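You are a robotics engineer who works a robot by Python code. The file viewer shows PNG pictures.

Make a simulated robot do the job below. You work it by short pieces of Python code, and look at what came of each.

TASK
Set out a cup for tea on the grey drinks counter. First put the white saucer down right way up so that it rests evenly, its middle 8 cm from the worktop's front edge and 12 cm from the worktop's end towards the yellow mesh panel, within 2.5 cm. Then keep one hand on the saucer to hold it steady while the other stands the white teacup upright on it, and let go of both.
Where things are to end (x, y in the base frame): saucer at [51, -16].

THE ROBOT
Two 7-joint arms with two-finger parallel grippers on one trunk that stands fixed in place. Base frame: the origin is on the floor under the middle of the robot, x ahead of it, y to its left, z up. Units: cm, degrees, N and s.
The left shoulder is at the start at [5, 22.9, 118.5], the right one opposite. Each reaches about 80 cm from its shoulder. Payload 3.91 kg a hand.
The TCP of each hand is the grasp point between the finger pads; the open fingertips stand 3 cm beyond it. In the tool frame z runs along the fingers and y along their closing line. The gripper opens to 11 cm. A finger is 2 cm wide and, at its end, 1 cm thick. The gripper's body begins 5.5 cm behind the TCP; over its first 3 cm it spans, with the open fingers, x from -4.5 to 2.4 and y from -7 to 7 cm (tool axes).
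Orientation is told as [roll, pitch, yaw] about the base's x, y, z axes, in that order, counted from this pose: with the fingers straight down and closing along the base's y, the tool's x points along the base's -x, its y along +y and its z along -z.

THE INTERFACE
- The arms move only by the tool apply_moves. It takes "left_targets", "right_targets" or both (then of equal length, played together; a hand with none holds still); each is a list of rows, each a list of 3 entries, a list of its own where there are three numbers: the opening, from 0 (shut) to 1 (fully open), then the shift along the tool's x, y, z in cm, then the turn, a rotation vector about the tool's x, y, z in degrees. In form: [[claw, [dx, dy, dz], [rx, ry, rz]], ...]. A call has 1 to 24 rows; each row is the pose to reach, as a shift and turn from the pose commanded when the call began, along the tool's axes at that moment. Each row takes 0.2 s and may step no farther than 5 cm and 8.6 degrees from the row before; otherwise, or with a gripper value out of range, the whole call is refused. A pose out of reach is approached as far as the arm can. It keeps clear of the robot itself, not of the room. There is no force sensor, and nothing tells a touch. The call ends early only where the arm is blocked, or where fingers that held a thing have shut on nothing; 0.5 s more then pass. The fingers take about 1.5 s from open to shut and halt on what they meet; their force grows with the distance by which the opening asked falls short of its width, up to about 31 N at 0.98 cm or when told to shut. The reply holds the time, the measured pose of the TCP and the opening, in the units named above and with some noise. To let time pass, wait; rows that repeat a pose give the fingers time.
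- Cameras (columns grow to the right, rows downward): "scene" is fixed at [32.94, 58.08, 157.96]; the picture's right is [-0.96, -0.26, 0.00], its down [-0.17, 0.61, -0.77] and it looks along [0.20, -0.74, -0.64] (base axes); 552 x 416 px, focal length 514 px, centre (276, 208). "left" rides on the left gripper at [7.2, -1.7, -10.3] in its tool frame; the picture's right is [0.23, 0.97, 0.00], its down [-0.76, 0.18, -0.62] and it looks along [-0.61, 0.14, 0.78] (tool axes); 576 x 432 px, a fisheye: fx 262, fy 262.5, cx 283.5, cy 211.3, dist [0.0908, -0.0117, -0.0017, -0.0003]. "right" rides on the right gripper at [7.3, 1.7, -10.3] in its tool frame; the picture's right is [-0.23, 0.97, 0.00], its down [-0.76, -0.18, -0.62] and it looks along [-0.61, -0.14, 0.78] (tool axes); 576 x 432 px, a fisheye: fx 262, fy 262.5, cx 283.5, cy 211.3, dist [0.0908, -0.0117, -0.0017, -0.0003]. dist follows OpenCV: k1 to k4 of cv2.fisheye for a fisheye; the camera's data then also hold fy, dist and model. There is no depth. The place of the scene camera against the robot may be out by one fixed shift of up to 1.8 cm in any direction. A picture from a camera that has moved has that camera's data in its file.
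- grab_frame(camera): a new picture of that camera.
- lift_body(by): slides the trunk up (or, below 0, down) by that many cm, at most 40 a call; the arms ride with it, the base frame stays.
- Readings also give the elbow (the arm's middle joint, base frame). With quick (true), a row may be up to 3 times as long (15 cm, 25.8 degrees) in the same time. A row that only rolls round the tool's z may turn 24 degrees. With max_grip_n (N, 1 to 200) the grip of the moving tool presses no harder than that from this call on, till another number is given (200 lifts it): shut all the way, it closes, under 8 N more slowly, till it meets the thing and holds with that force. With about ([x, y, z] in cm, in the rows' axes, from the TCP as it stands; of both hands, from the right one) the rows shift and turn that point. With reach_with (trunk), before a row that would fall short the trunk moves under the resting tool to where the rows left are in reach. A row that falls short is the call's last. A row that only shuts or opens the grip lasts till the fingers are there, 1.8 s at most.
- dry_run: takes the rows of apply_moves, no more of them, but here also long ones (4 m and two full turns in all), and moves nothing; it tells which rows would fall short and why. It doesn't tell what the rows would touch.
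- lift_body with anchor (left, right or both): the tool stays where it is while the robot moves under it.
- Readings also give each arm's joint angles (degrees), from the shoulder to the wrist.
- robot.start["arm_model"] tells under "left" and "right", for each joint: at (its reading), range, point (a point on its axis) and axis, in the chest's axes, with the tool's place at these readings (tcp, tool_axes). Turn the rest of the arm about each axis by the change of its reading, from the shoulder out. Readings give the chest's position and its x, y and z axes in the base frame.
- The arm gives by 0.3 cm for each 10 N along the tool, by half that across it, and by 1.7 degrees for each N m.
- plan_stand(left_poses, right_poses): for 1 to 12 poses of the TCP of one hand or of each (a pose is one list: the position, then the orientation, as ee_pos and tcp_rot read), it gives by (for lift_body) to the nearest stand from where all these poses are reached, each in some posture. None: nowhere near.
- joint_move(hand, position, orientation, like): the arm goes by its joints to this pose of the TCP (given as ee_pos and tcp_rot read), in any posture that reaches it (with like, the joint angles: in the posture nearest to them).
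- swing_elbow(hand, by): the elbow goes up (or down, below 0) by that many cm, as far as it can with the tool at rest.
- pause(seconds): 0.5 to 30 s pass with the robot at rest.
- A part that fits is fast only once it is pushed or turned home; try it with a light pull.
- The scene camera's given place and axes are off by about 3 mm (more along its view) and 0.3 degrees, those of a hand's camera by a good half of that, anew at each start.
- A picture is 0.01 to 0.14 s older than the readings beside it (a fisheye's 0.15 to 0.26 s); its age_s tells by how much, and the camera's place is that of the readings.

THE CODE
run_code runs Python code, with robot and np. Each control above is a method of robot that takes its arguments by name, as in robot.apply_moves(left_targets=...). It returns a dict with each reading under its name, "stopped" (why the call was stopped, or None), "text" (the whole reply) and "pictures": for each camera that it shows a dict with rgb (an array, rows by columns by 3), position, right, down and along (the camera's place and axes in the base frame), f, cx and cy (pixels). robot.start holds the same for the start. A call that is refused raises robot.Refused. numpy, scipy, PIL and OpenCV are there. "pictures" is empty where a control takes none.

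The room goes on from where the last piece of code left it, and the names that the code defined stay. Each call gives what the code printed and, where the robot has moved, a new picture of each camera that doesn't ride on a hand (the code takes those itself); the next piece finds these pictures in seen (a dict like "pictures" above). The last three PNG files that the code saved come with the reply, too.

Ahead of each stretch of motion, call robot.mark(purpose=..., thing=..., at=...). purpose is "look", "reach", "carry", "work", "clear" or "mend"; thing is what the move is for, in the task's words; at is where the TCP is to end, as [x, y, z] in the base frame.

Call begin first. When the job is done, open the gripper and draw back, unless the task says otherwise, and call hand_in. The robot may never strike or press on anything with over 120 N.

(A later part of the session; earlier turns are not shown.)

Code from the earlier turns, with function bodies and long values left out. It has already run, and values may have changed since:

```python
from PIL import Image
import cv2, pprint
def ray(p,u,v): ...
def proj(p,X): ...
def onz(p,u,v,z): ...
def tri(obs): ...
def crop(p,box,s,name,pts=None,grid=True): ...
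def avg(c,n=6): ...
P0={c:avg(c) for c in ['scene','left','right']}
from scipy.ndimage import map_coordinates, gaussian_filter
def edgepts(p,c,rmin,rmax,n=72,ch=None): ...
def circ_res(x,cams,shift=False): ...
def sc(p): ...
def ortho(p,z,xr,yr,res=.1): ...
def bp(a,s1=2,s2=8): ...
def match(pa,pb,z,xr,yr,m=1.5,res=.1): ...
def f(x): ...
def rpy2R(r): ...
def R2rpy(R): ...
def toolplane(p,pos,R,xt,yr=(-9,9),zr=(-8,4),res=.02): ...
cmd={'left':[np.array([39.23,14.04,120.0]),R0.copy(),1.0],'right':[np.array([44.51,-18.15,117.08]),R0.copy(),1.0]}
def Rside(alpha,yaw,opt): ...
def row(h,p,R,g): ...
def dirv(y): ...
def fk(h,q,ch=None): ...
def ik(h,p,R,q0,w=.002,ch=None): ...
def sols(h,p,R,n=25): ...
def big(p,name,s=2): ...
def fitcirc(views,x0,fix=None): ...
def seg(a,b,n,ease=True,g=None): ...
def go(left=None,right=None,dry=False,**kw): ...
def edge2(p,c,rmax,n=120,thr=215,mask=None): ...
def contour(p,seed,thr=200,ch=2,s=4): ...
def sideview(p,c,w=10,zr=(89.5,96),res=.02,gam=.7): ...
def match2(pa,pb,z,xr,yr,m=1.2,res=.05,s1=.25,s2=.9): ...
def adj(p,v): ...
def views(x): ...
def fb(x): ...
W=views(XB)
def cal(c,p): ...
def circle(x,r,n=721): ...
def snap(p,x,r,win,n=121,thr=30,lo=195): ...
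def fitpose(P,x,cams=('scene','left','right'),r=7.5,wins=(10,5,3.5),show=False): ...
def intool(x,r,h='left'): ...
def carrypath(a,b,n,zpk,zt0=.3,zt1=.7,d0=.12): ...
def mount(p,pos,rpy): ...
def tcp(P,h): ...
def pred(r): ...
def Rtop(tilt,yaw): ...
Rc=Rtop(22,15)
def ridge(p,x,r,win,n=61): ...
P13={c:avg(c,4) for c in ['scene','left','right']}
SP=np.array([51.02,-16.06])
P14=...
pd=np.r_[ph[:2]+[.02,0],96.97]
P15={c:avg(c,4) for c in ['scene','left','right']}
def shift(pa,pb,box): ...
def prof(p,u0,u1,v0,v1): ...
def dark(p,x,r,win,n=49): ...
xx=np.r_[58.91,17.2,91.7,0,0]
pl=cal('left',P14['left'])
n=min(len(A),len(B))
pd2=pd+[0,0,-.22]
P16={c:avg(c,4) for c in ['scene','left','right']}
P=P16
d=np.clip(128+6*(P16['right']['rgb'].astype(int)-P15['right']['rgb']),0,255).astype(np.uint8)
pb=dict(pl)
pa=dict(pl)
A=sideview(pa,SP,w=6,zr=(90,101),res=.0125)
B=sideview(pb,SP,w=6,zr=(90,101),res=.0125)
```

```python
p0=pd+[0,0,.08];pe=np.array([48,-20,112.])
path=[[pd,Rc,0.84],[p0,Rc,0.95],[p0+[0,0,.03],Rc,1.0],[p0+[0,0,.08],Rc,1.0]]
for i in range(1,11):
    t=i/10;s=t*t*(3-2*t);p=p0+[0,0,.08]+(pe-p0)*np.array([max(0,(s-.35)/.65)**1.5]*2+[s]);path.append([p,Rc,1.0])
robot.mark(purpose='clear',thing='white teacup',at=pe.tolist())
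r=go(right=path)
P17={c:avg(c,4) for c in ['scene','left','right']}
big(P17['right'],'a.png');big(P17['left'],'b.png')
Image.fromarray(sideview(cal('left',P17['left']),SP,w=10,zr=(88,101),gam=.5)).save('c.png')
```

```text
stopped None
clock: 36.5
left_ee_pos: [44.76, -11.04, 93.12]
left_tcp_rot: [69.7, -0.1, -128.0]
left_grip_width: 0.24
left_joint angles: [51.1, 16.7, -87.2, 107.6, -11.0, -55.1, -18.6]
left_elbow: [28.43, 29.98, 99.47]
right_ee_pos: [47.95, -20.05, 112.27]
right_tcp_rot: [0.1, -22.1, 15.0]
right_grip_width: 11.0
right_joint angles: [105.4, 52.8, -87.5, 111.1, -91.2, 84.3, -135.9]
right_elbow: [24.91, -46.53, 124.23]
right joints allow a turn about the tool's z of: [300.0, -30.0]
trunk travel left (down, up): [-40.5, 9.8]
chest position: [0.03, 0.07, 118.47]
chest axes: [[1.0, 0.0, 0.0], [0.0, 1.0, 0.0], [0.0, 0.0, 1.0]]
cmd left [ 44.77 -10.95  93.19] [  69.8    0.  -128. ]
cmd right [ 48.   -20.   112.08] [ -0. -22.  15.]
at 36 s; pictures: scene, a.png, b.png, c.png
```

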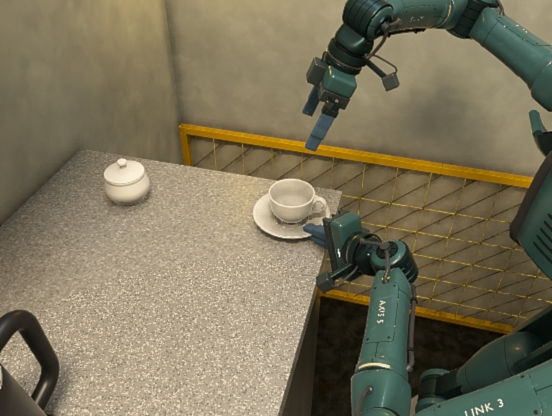

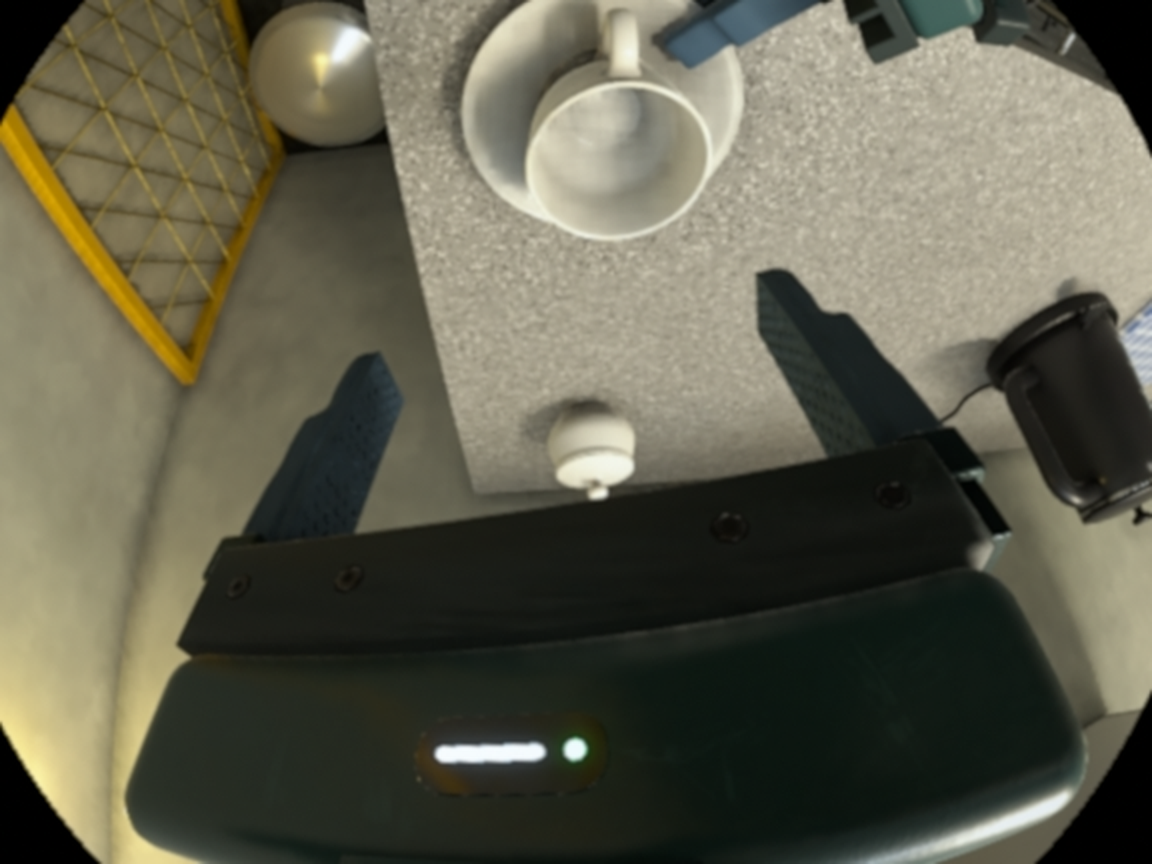

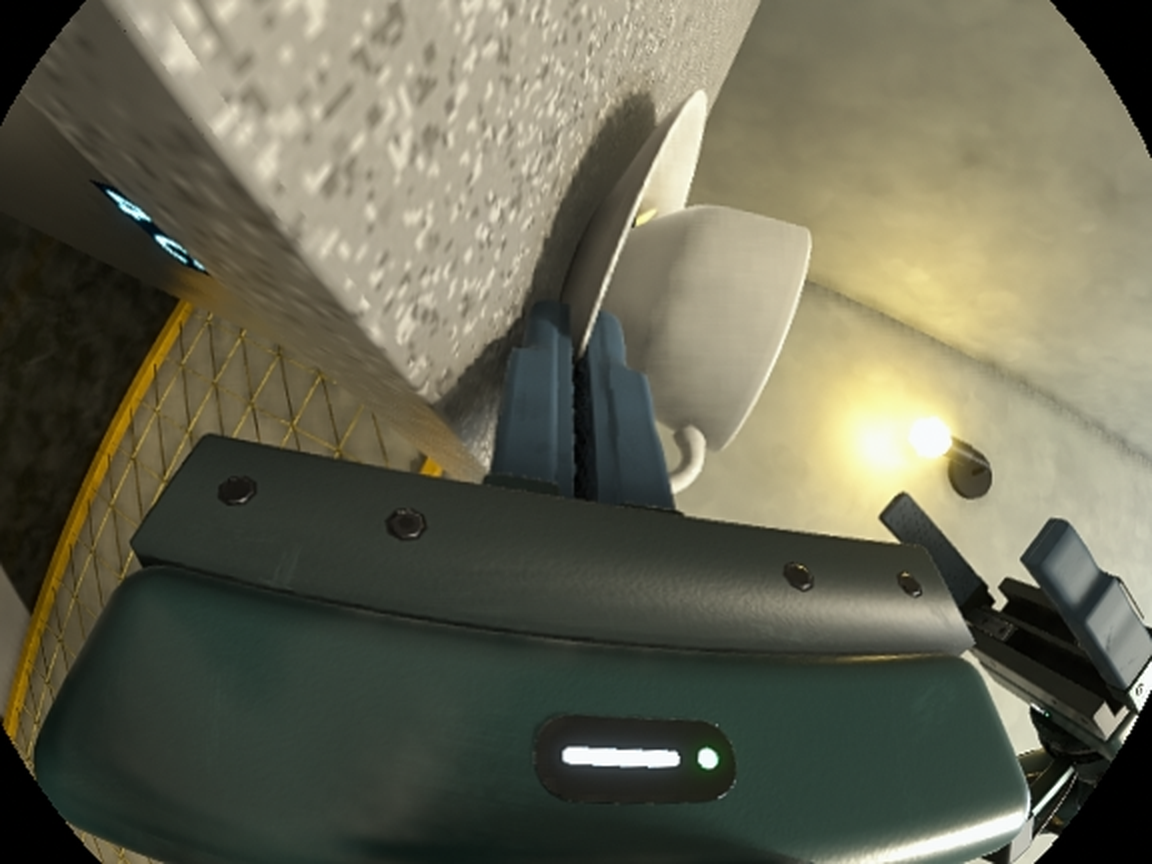

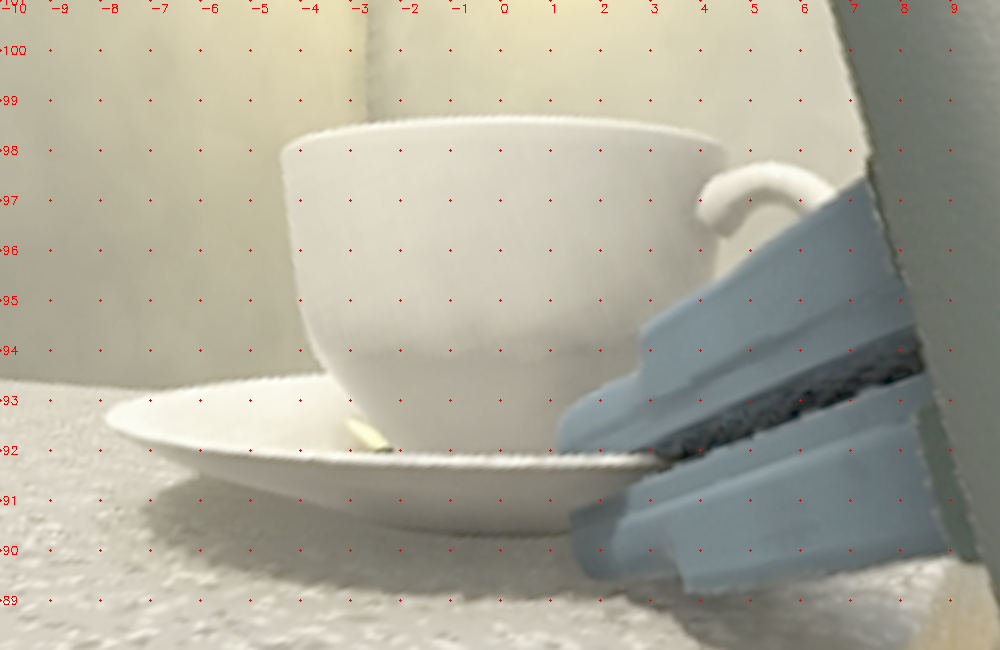

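```python
pL,RL,_g=cmd['left'];pL=pL.copy()
def tl(y,z,w): return [pL+RL@np.array([0,y,z]),RL,w/11]
pend=np.array([37.5,-2.5,100.5])
robot.mark(purpose='clear',thing='white saucer',at=pend.tolist())
out=[tl(.22,-.25,1.0),tl(.2,-.8,1.0),tl(.2,-1.6,1.5),tl(.2,-2.7,2.0),tl(.25,-4.1,2.7),tl(.45,-5.7,3.8)]
pm=out[-1][0]
for s,w in [(.22,5.2),(.45,6.7),(.66,8.2),(.83,9.7),(.95,11),(1,11)]: out.append([pm+(pend-pm)*s,RL,w/11])
_=go(left=out,dry=True)
for p,R,g in out: print((p+R@np.array([0,-(g*5.5+1),2.9])).round(2),end=' ')
r=go(left=[tl(.08,0,1.0),tl(.22,0,1.0)])
if 'every row is in reach' in _['text'] and r['stopped'] is None and r['left_grip_width']>.85:
    r=go(left=out)
P18={c:avg(c,4) for c in ['scene','left','right']}
big(P18['right'],'a.png');big(P18['left'],'b.png');crop(P18['scene'],(235,160,365,260),8,'c.png')
```

```text
every row is in reach
[ 46.38 -12.21  91.07] [ 45.97 -11.89  91.24] [ 45.31 -11.38  91.29] [ 44.43 -10.69  91.43] [43.31 -9.81 91.63] [42.03 -8.82 91.86] [41.14 -7.51 92.28] [40.21 -6.14 92.71] [39.34 -4.88 93.04] [38.59 -3.83 93.17] [38.03 -3.06 93.15] [37.88 -2.79 93.4 ] stopped None
clock: 37.3
left_ee_pos: [44.78, -11.11, 93.49]
left_tcp_rot: [69.9, 0.1, -127.9]
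left_grip_width: 0.87
left_joint angles: [51.3, 16.6, -87.1, 107.8, -10.9, -55.3, -18.7]
left_elbow: [28.66, 29.83, 99.41]
right_ee_pos: [47.94, -20.03, 112.27]
right_tcp_rot: [0.1, -22.1, 15.0]
right_grip_width: 11.0
right_joint angles: [105.4, 52.8, -87.5, 111.1, -91.2, 84.3, -135.8]
right_elbow: [24.91, -46.53, 124.23]
left joints allow a turn about the tool's z of: [230.0, -120.0]
trunk travel left (down, up): [-40.5, 9.8]
chest position: [0.03, 0.07, 118.48]
chest axes: [[1.0, 0.0, 0.0], [0.0, 1.0, 0.0], [0.0, 0.0, 1.0]]
cmd left [ 44.83 -11.    93.4 ] [  69.8    0.  -128. ]
cmd right [ 48.   -20.   112.08] [ -0. -22.  15.]
stopped None
clock: 40.7
left_ee_pos: [37.47, -2.53, 100.49]
left_tcp_rot: [69.7, -0.1, -128.2]
left_grip_width: 10.97
left_joint angles: [53.2, 32.7, -85.5, 137.1, -5.6, -68.3, -21.5]
left_elbow: [27.06, 37.77, 102.26]
right_ee_pos: [47.93, -20.03, 112.28]
right_tcp_rot: [0.1, -22.1, 15.0]
right_grip_width: 11.0
right_joint angles: [105.4, 52.8, -87.5, 111.1, -91.1, 84.4, -135.9]
right_elbow: [24.91, -46.53, 124.23]
left joints allow a turn about the tool's z of: [230.0, -150.0]
trunk travel left (down, up): [-40.5, 9.8]
chest position: [-0.07, -0.02, 118.45]
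chest axes: [[1.0, 0.0, 0.0], [0.0, 1.0, 0.0], [0.0, 0.0, 1.0]]
cmd left [ 37.5  -2.5 100.5] [  69.8    0.  -128. ]
cmd right [ 48.   -20.   112.08] [ -0. -22.  15.]
at 41 s; pictures: scene, a.png, b.png, c.png
```

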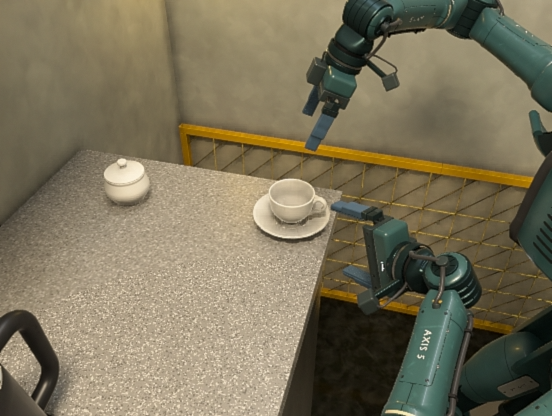

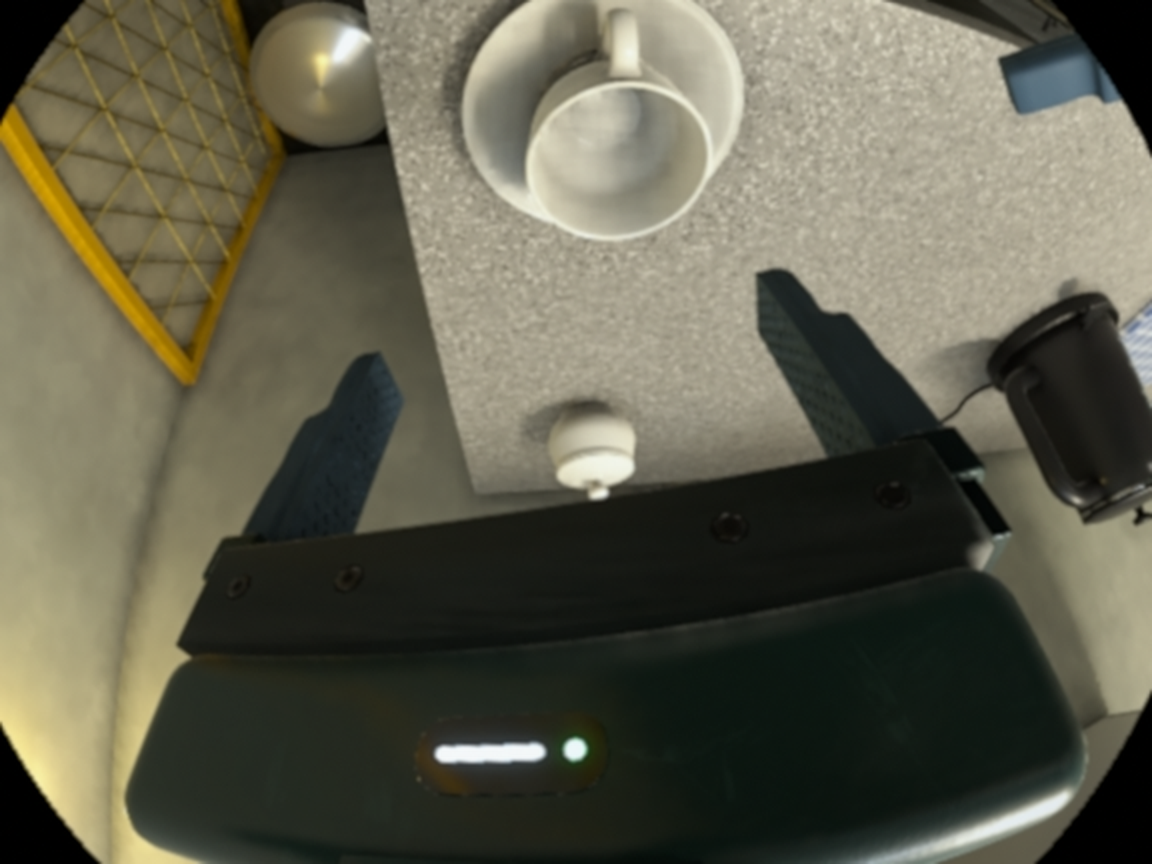

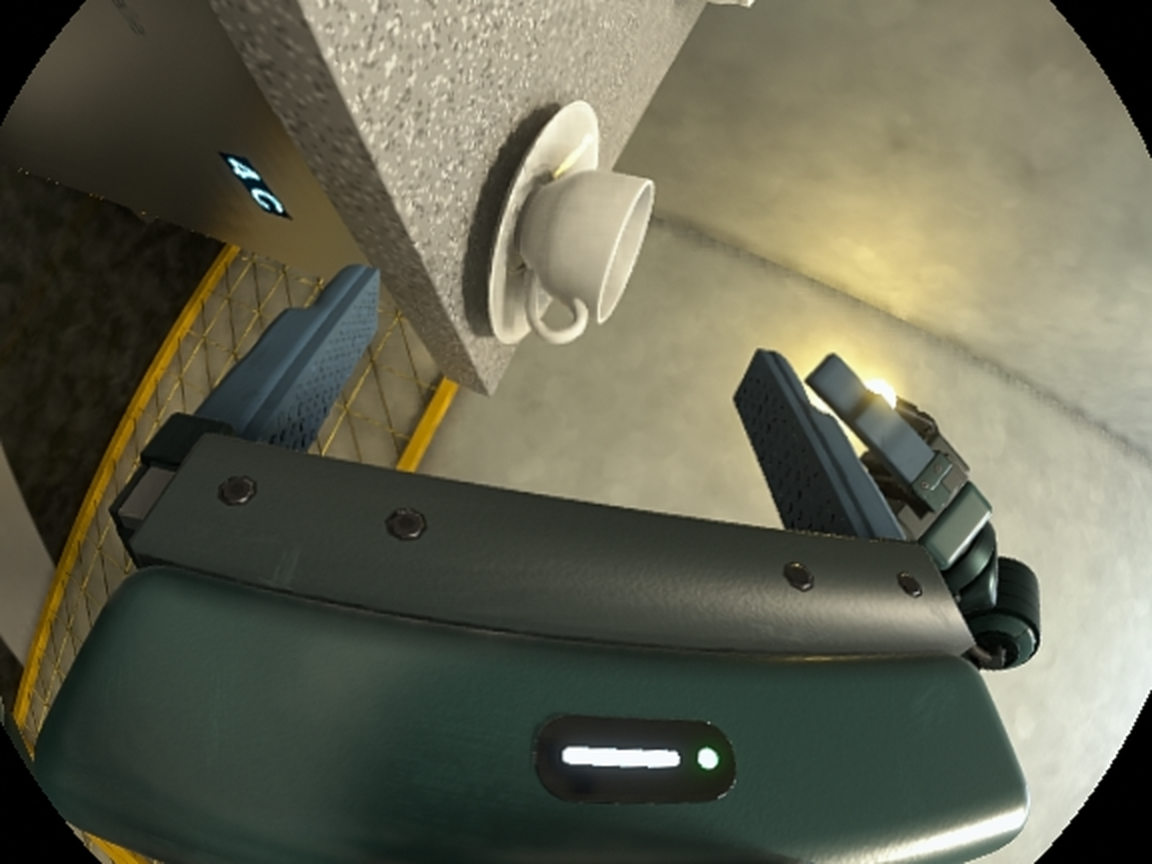

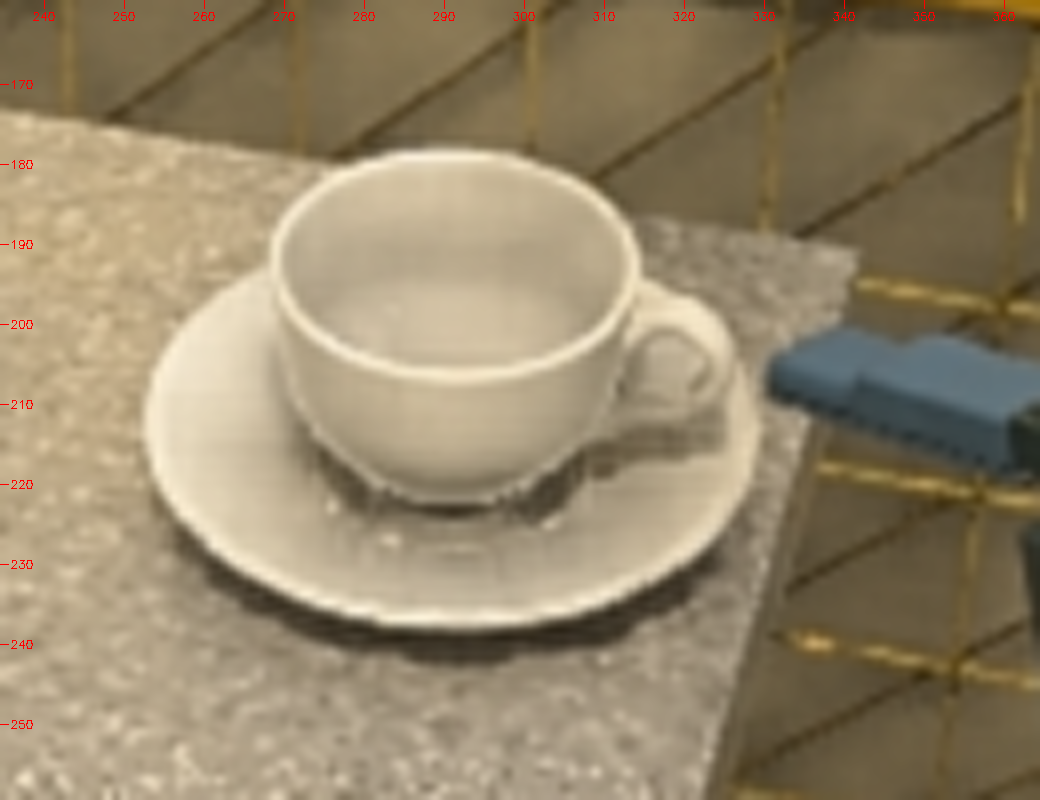

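```python
ps=cal('scene',P18['scene']);pr=cal('right',P18['right']);pl=cal('left',P18['left'])
xs=np.r_[SP,93.08,0,0]
xcup=fitcirc([(p,ridge(p,np.r_[SP,97.75,0,0],4.25,3)) for p in (ps,pr,pl)],[51,-16,97.75,4.25]);print('cup rim',xcup)
xsau=fitcirc([(p,snap(p,xs,7.5,3,lo=140,thr=25)) for p in (ps,pr,pl)],[51,-16,93.08,7.5]);print('saucer rim',xsau)
corner=onz(ps,341.7,190.8,91.04);print('corner',corner,'saucer from edges',xsau[0][:2]-corner[:2])
ov=lambda p:np.r_[proj(p,circle(np.r_[xsau[0][:3],0,0],7.5,91)),proj(p,circle(np.r_[xcup[0][:3],0,0],4.25,61))]
crop(P18['scene'],(235,160,365,260),7,'a.png',ov(ps));crop(P18['left'],(225,35,340,190),6,'b.png',ov(pl))
d=np.clip(128+2*(P18['scene']['rgb'].astype(int)-P0['scene']['rgb']),0,255).astype(np.uint8);big({'rgb':d},'c.png')
```

```text
cup rim (array([ 50.9 , -15.93,  97.77,   4.23]), np.float64(0.5959463342296933))
saucer rim (array([ 50.93, -15.98,  93.01,   7.48]), np.float64(0.7425346024149873))
corner [ 42.99 -27.9   91.04] saucer from edges [ 7.94 11.93]
at 41 s; pictures: a.png, b.png, c.png
```

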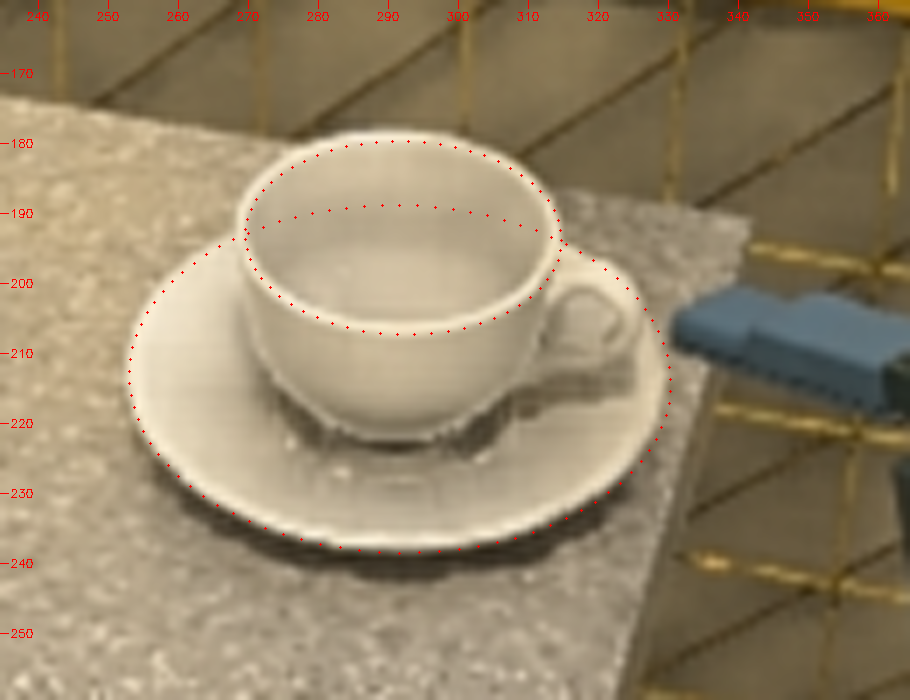

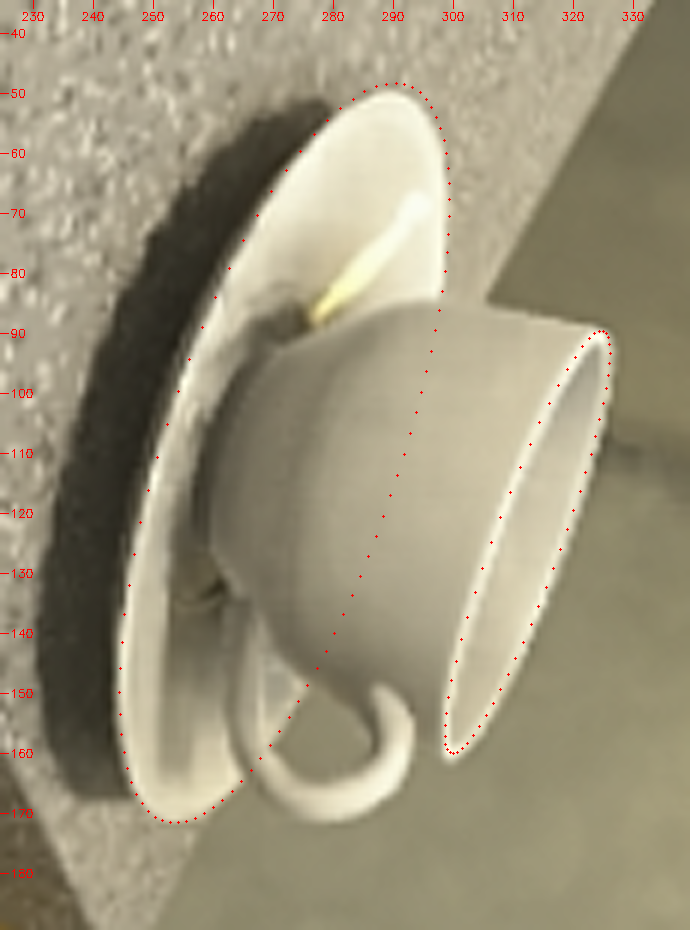

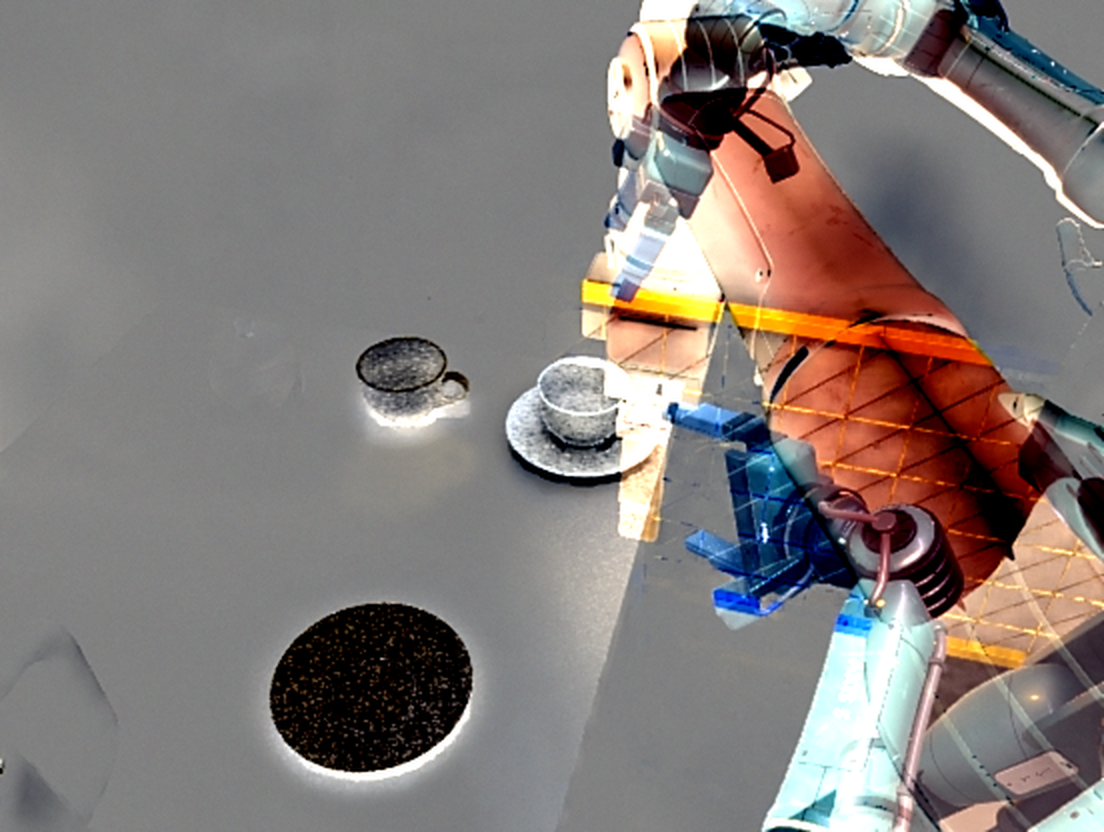

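Request:
hand_in()

```text
Handed in.
```

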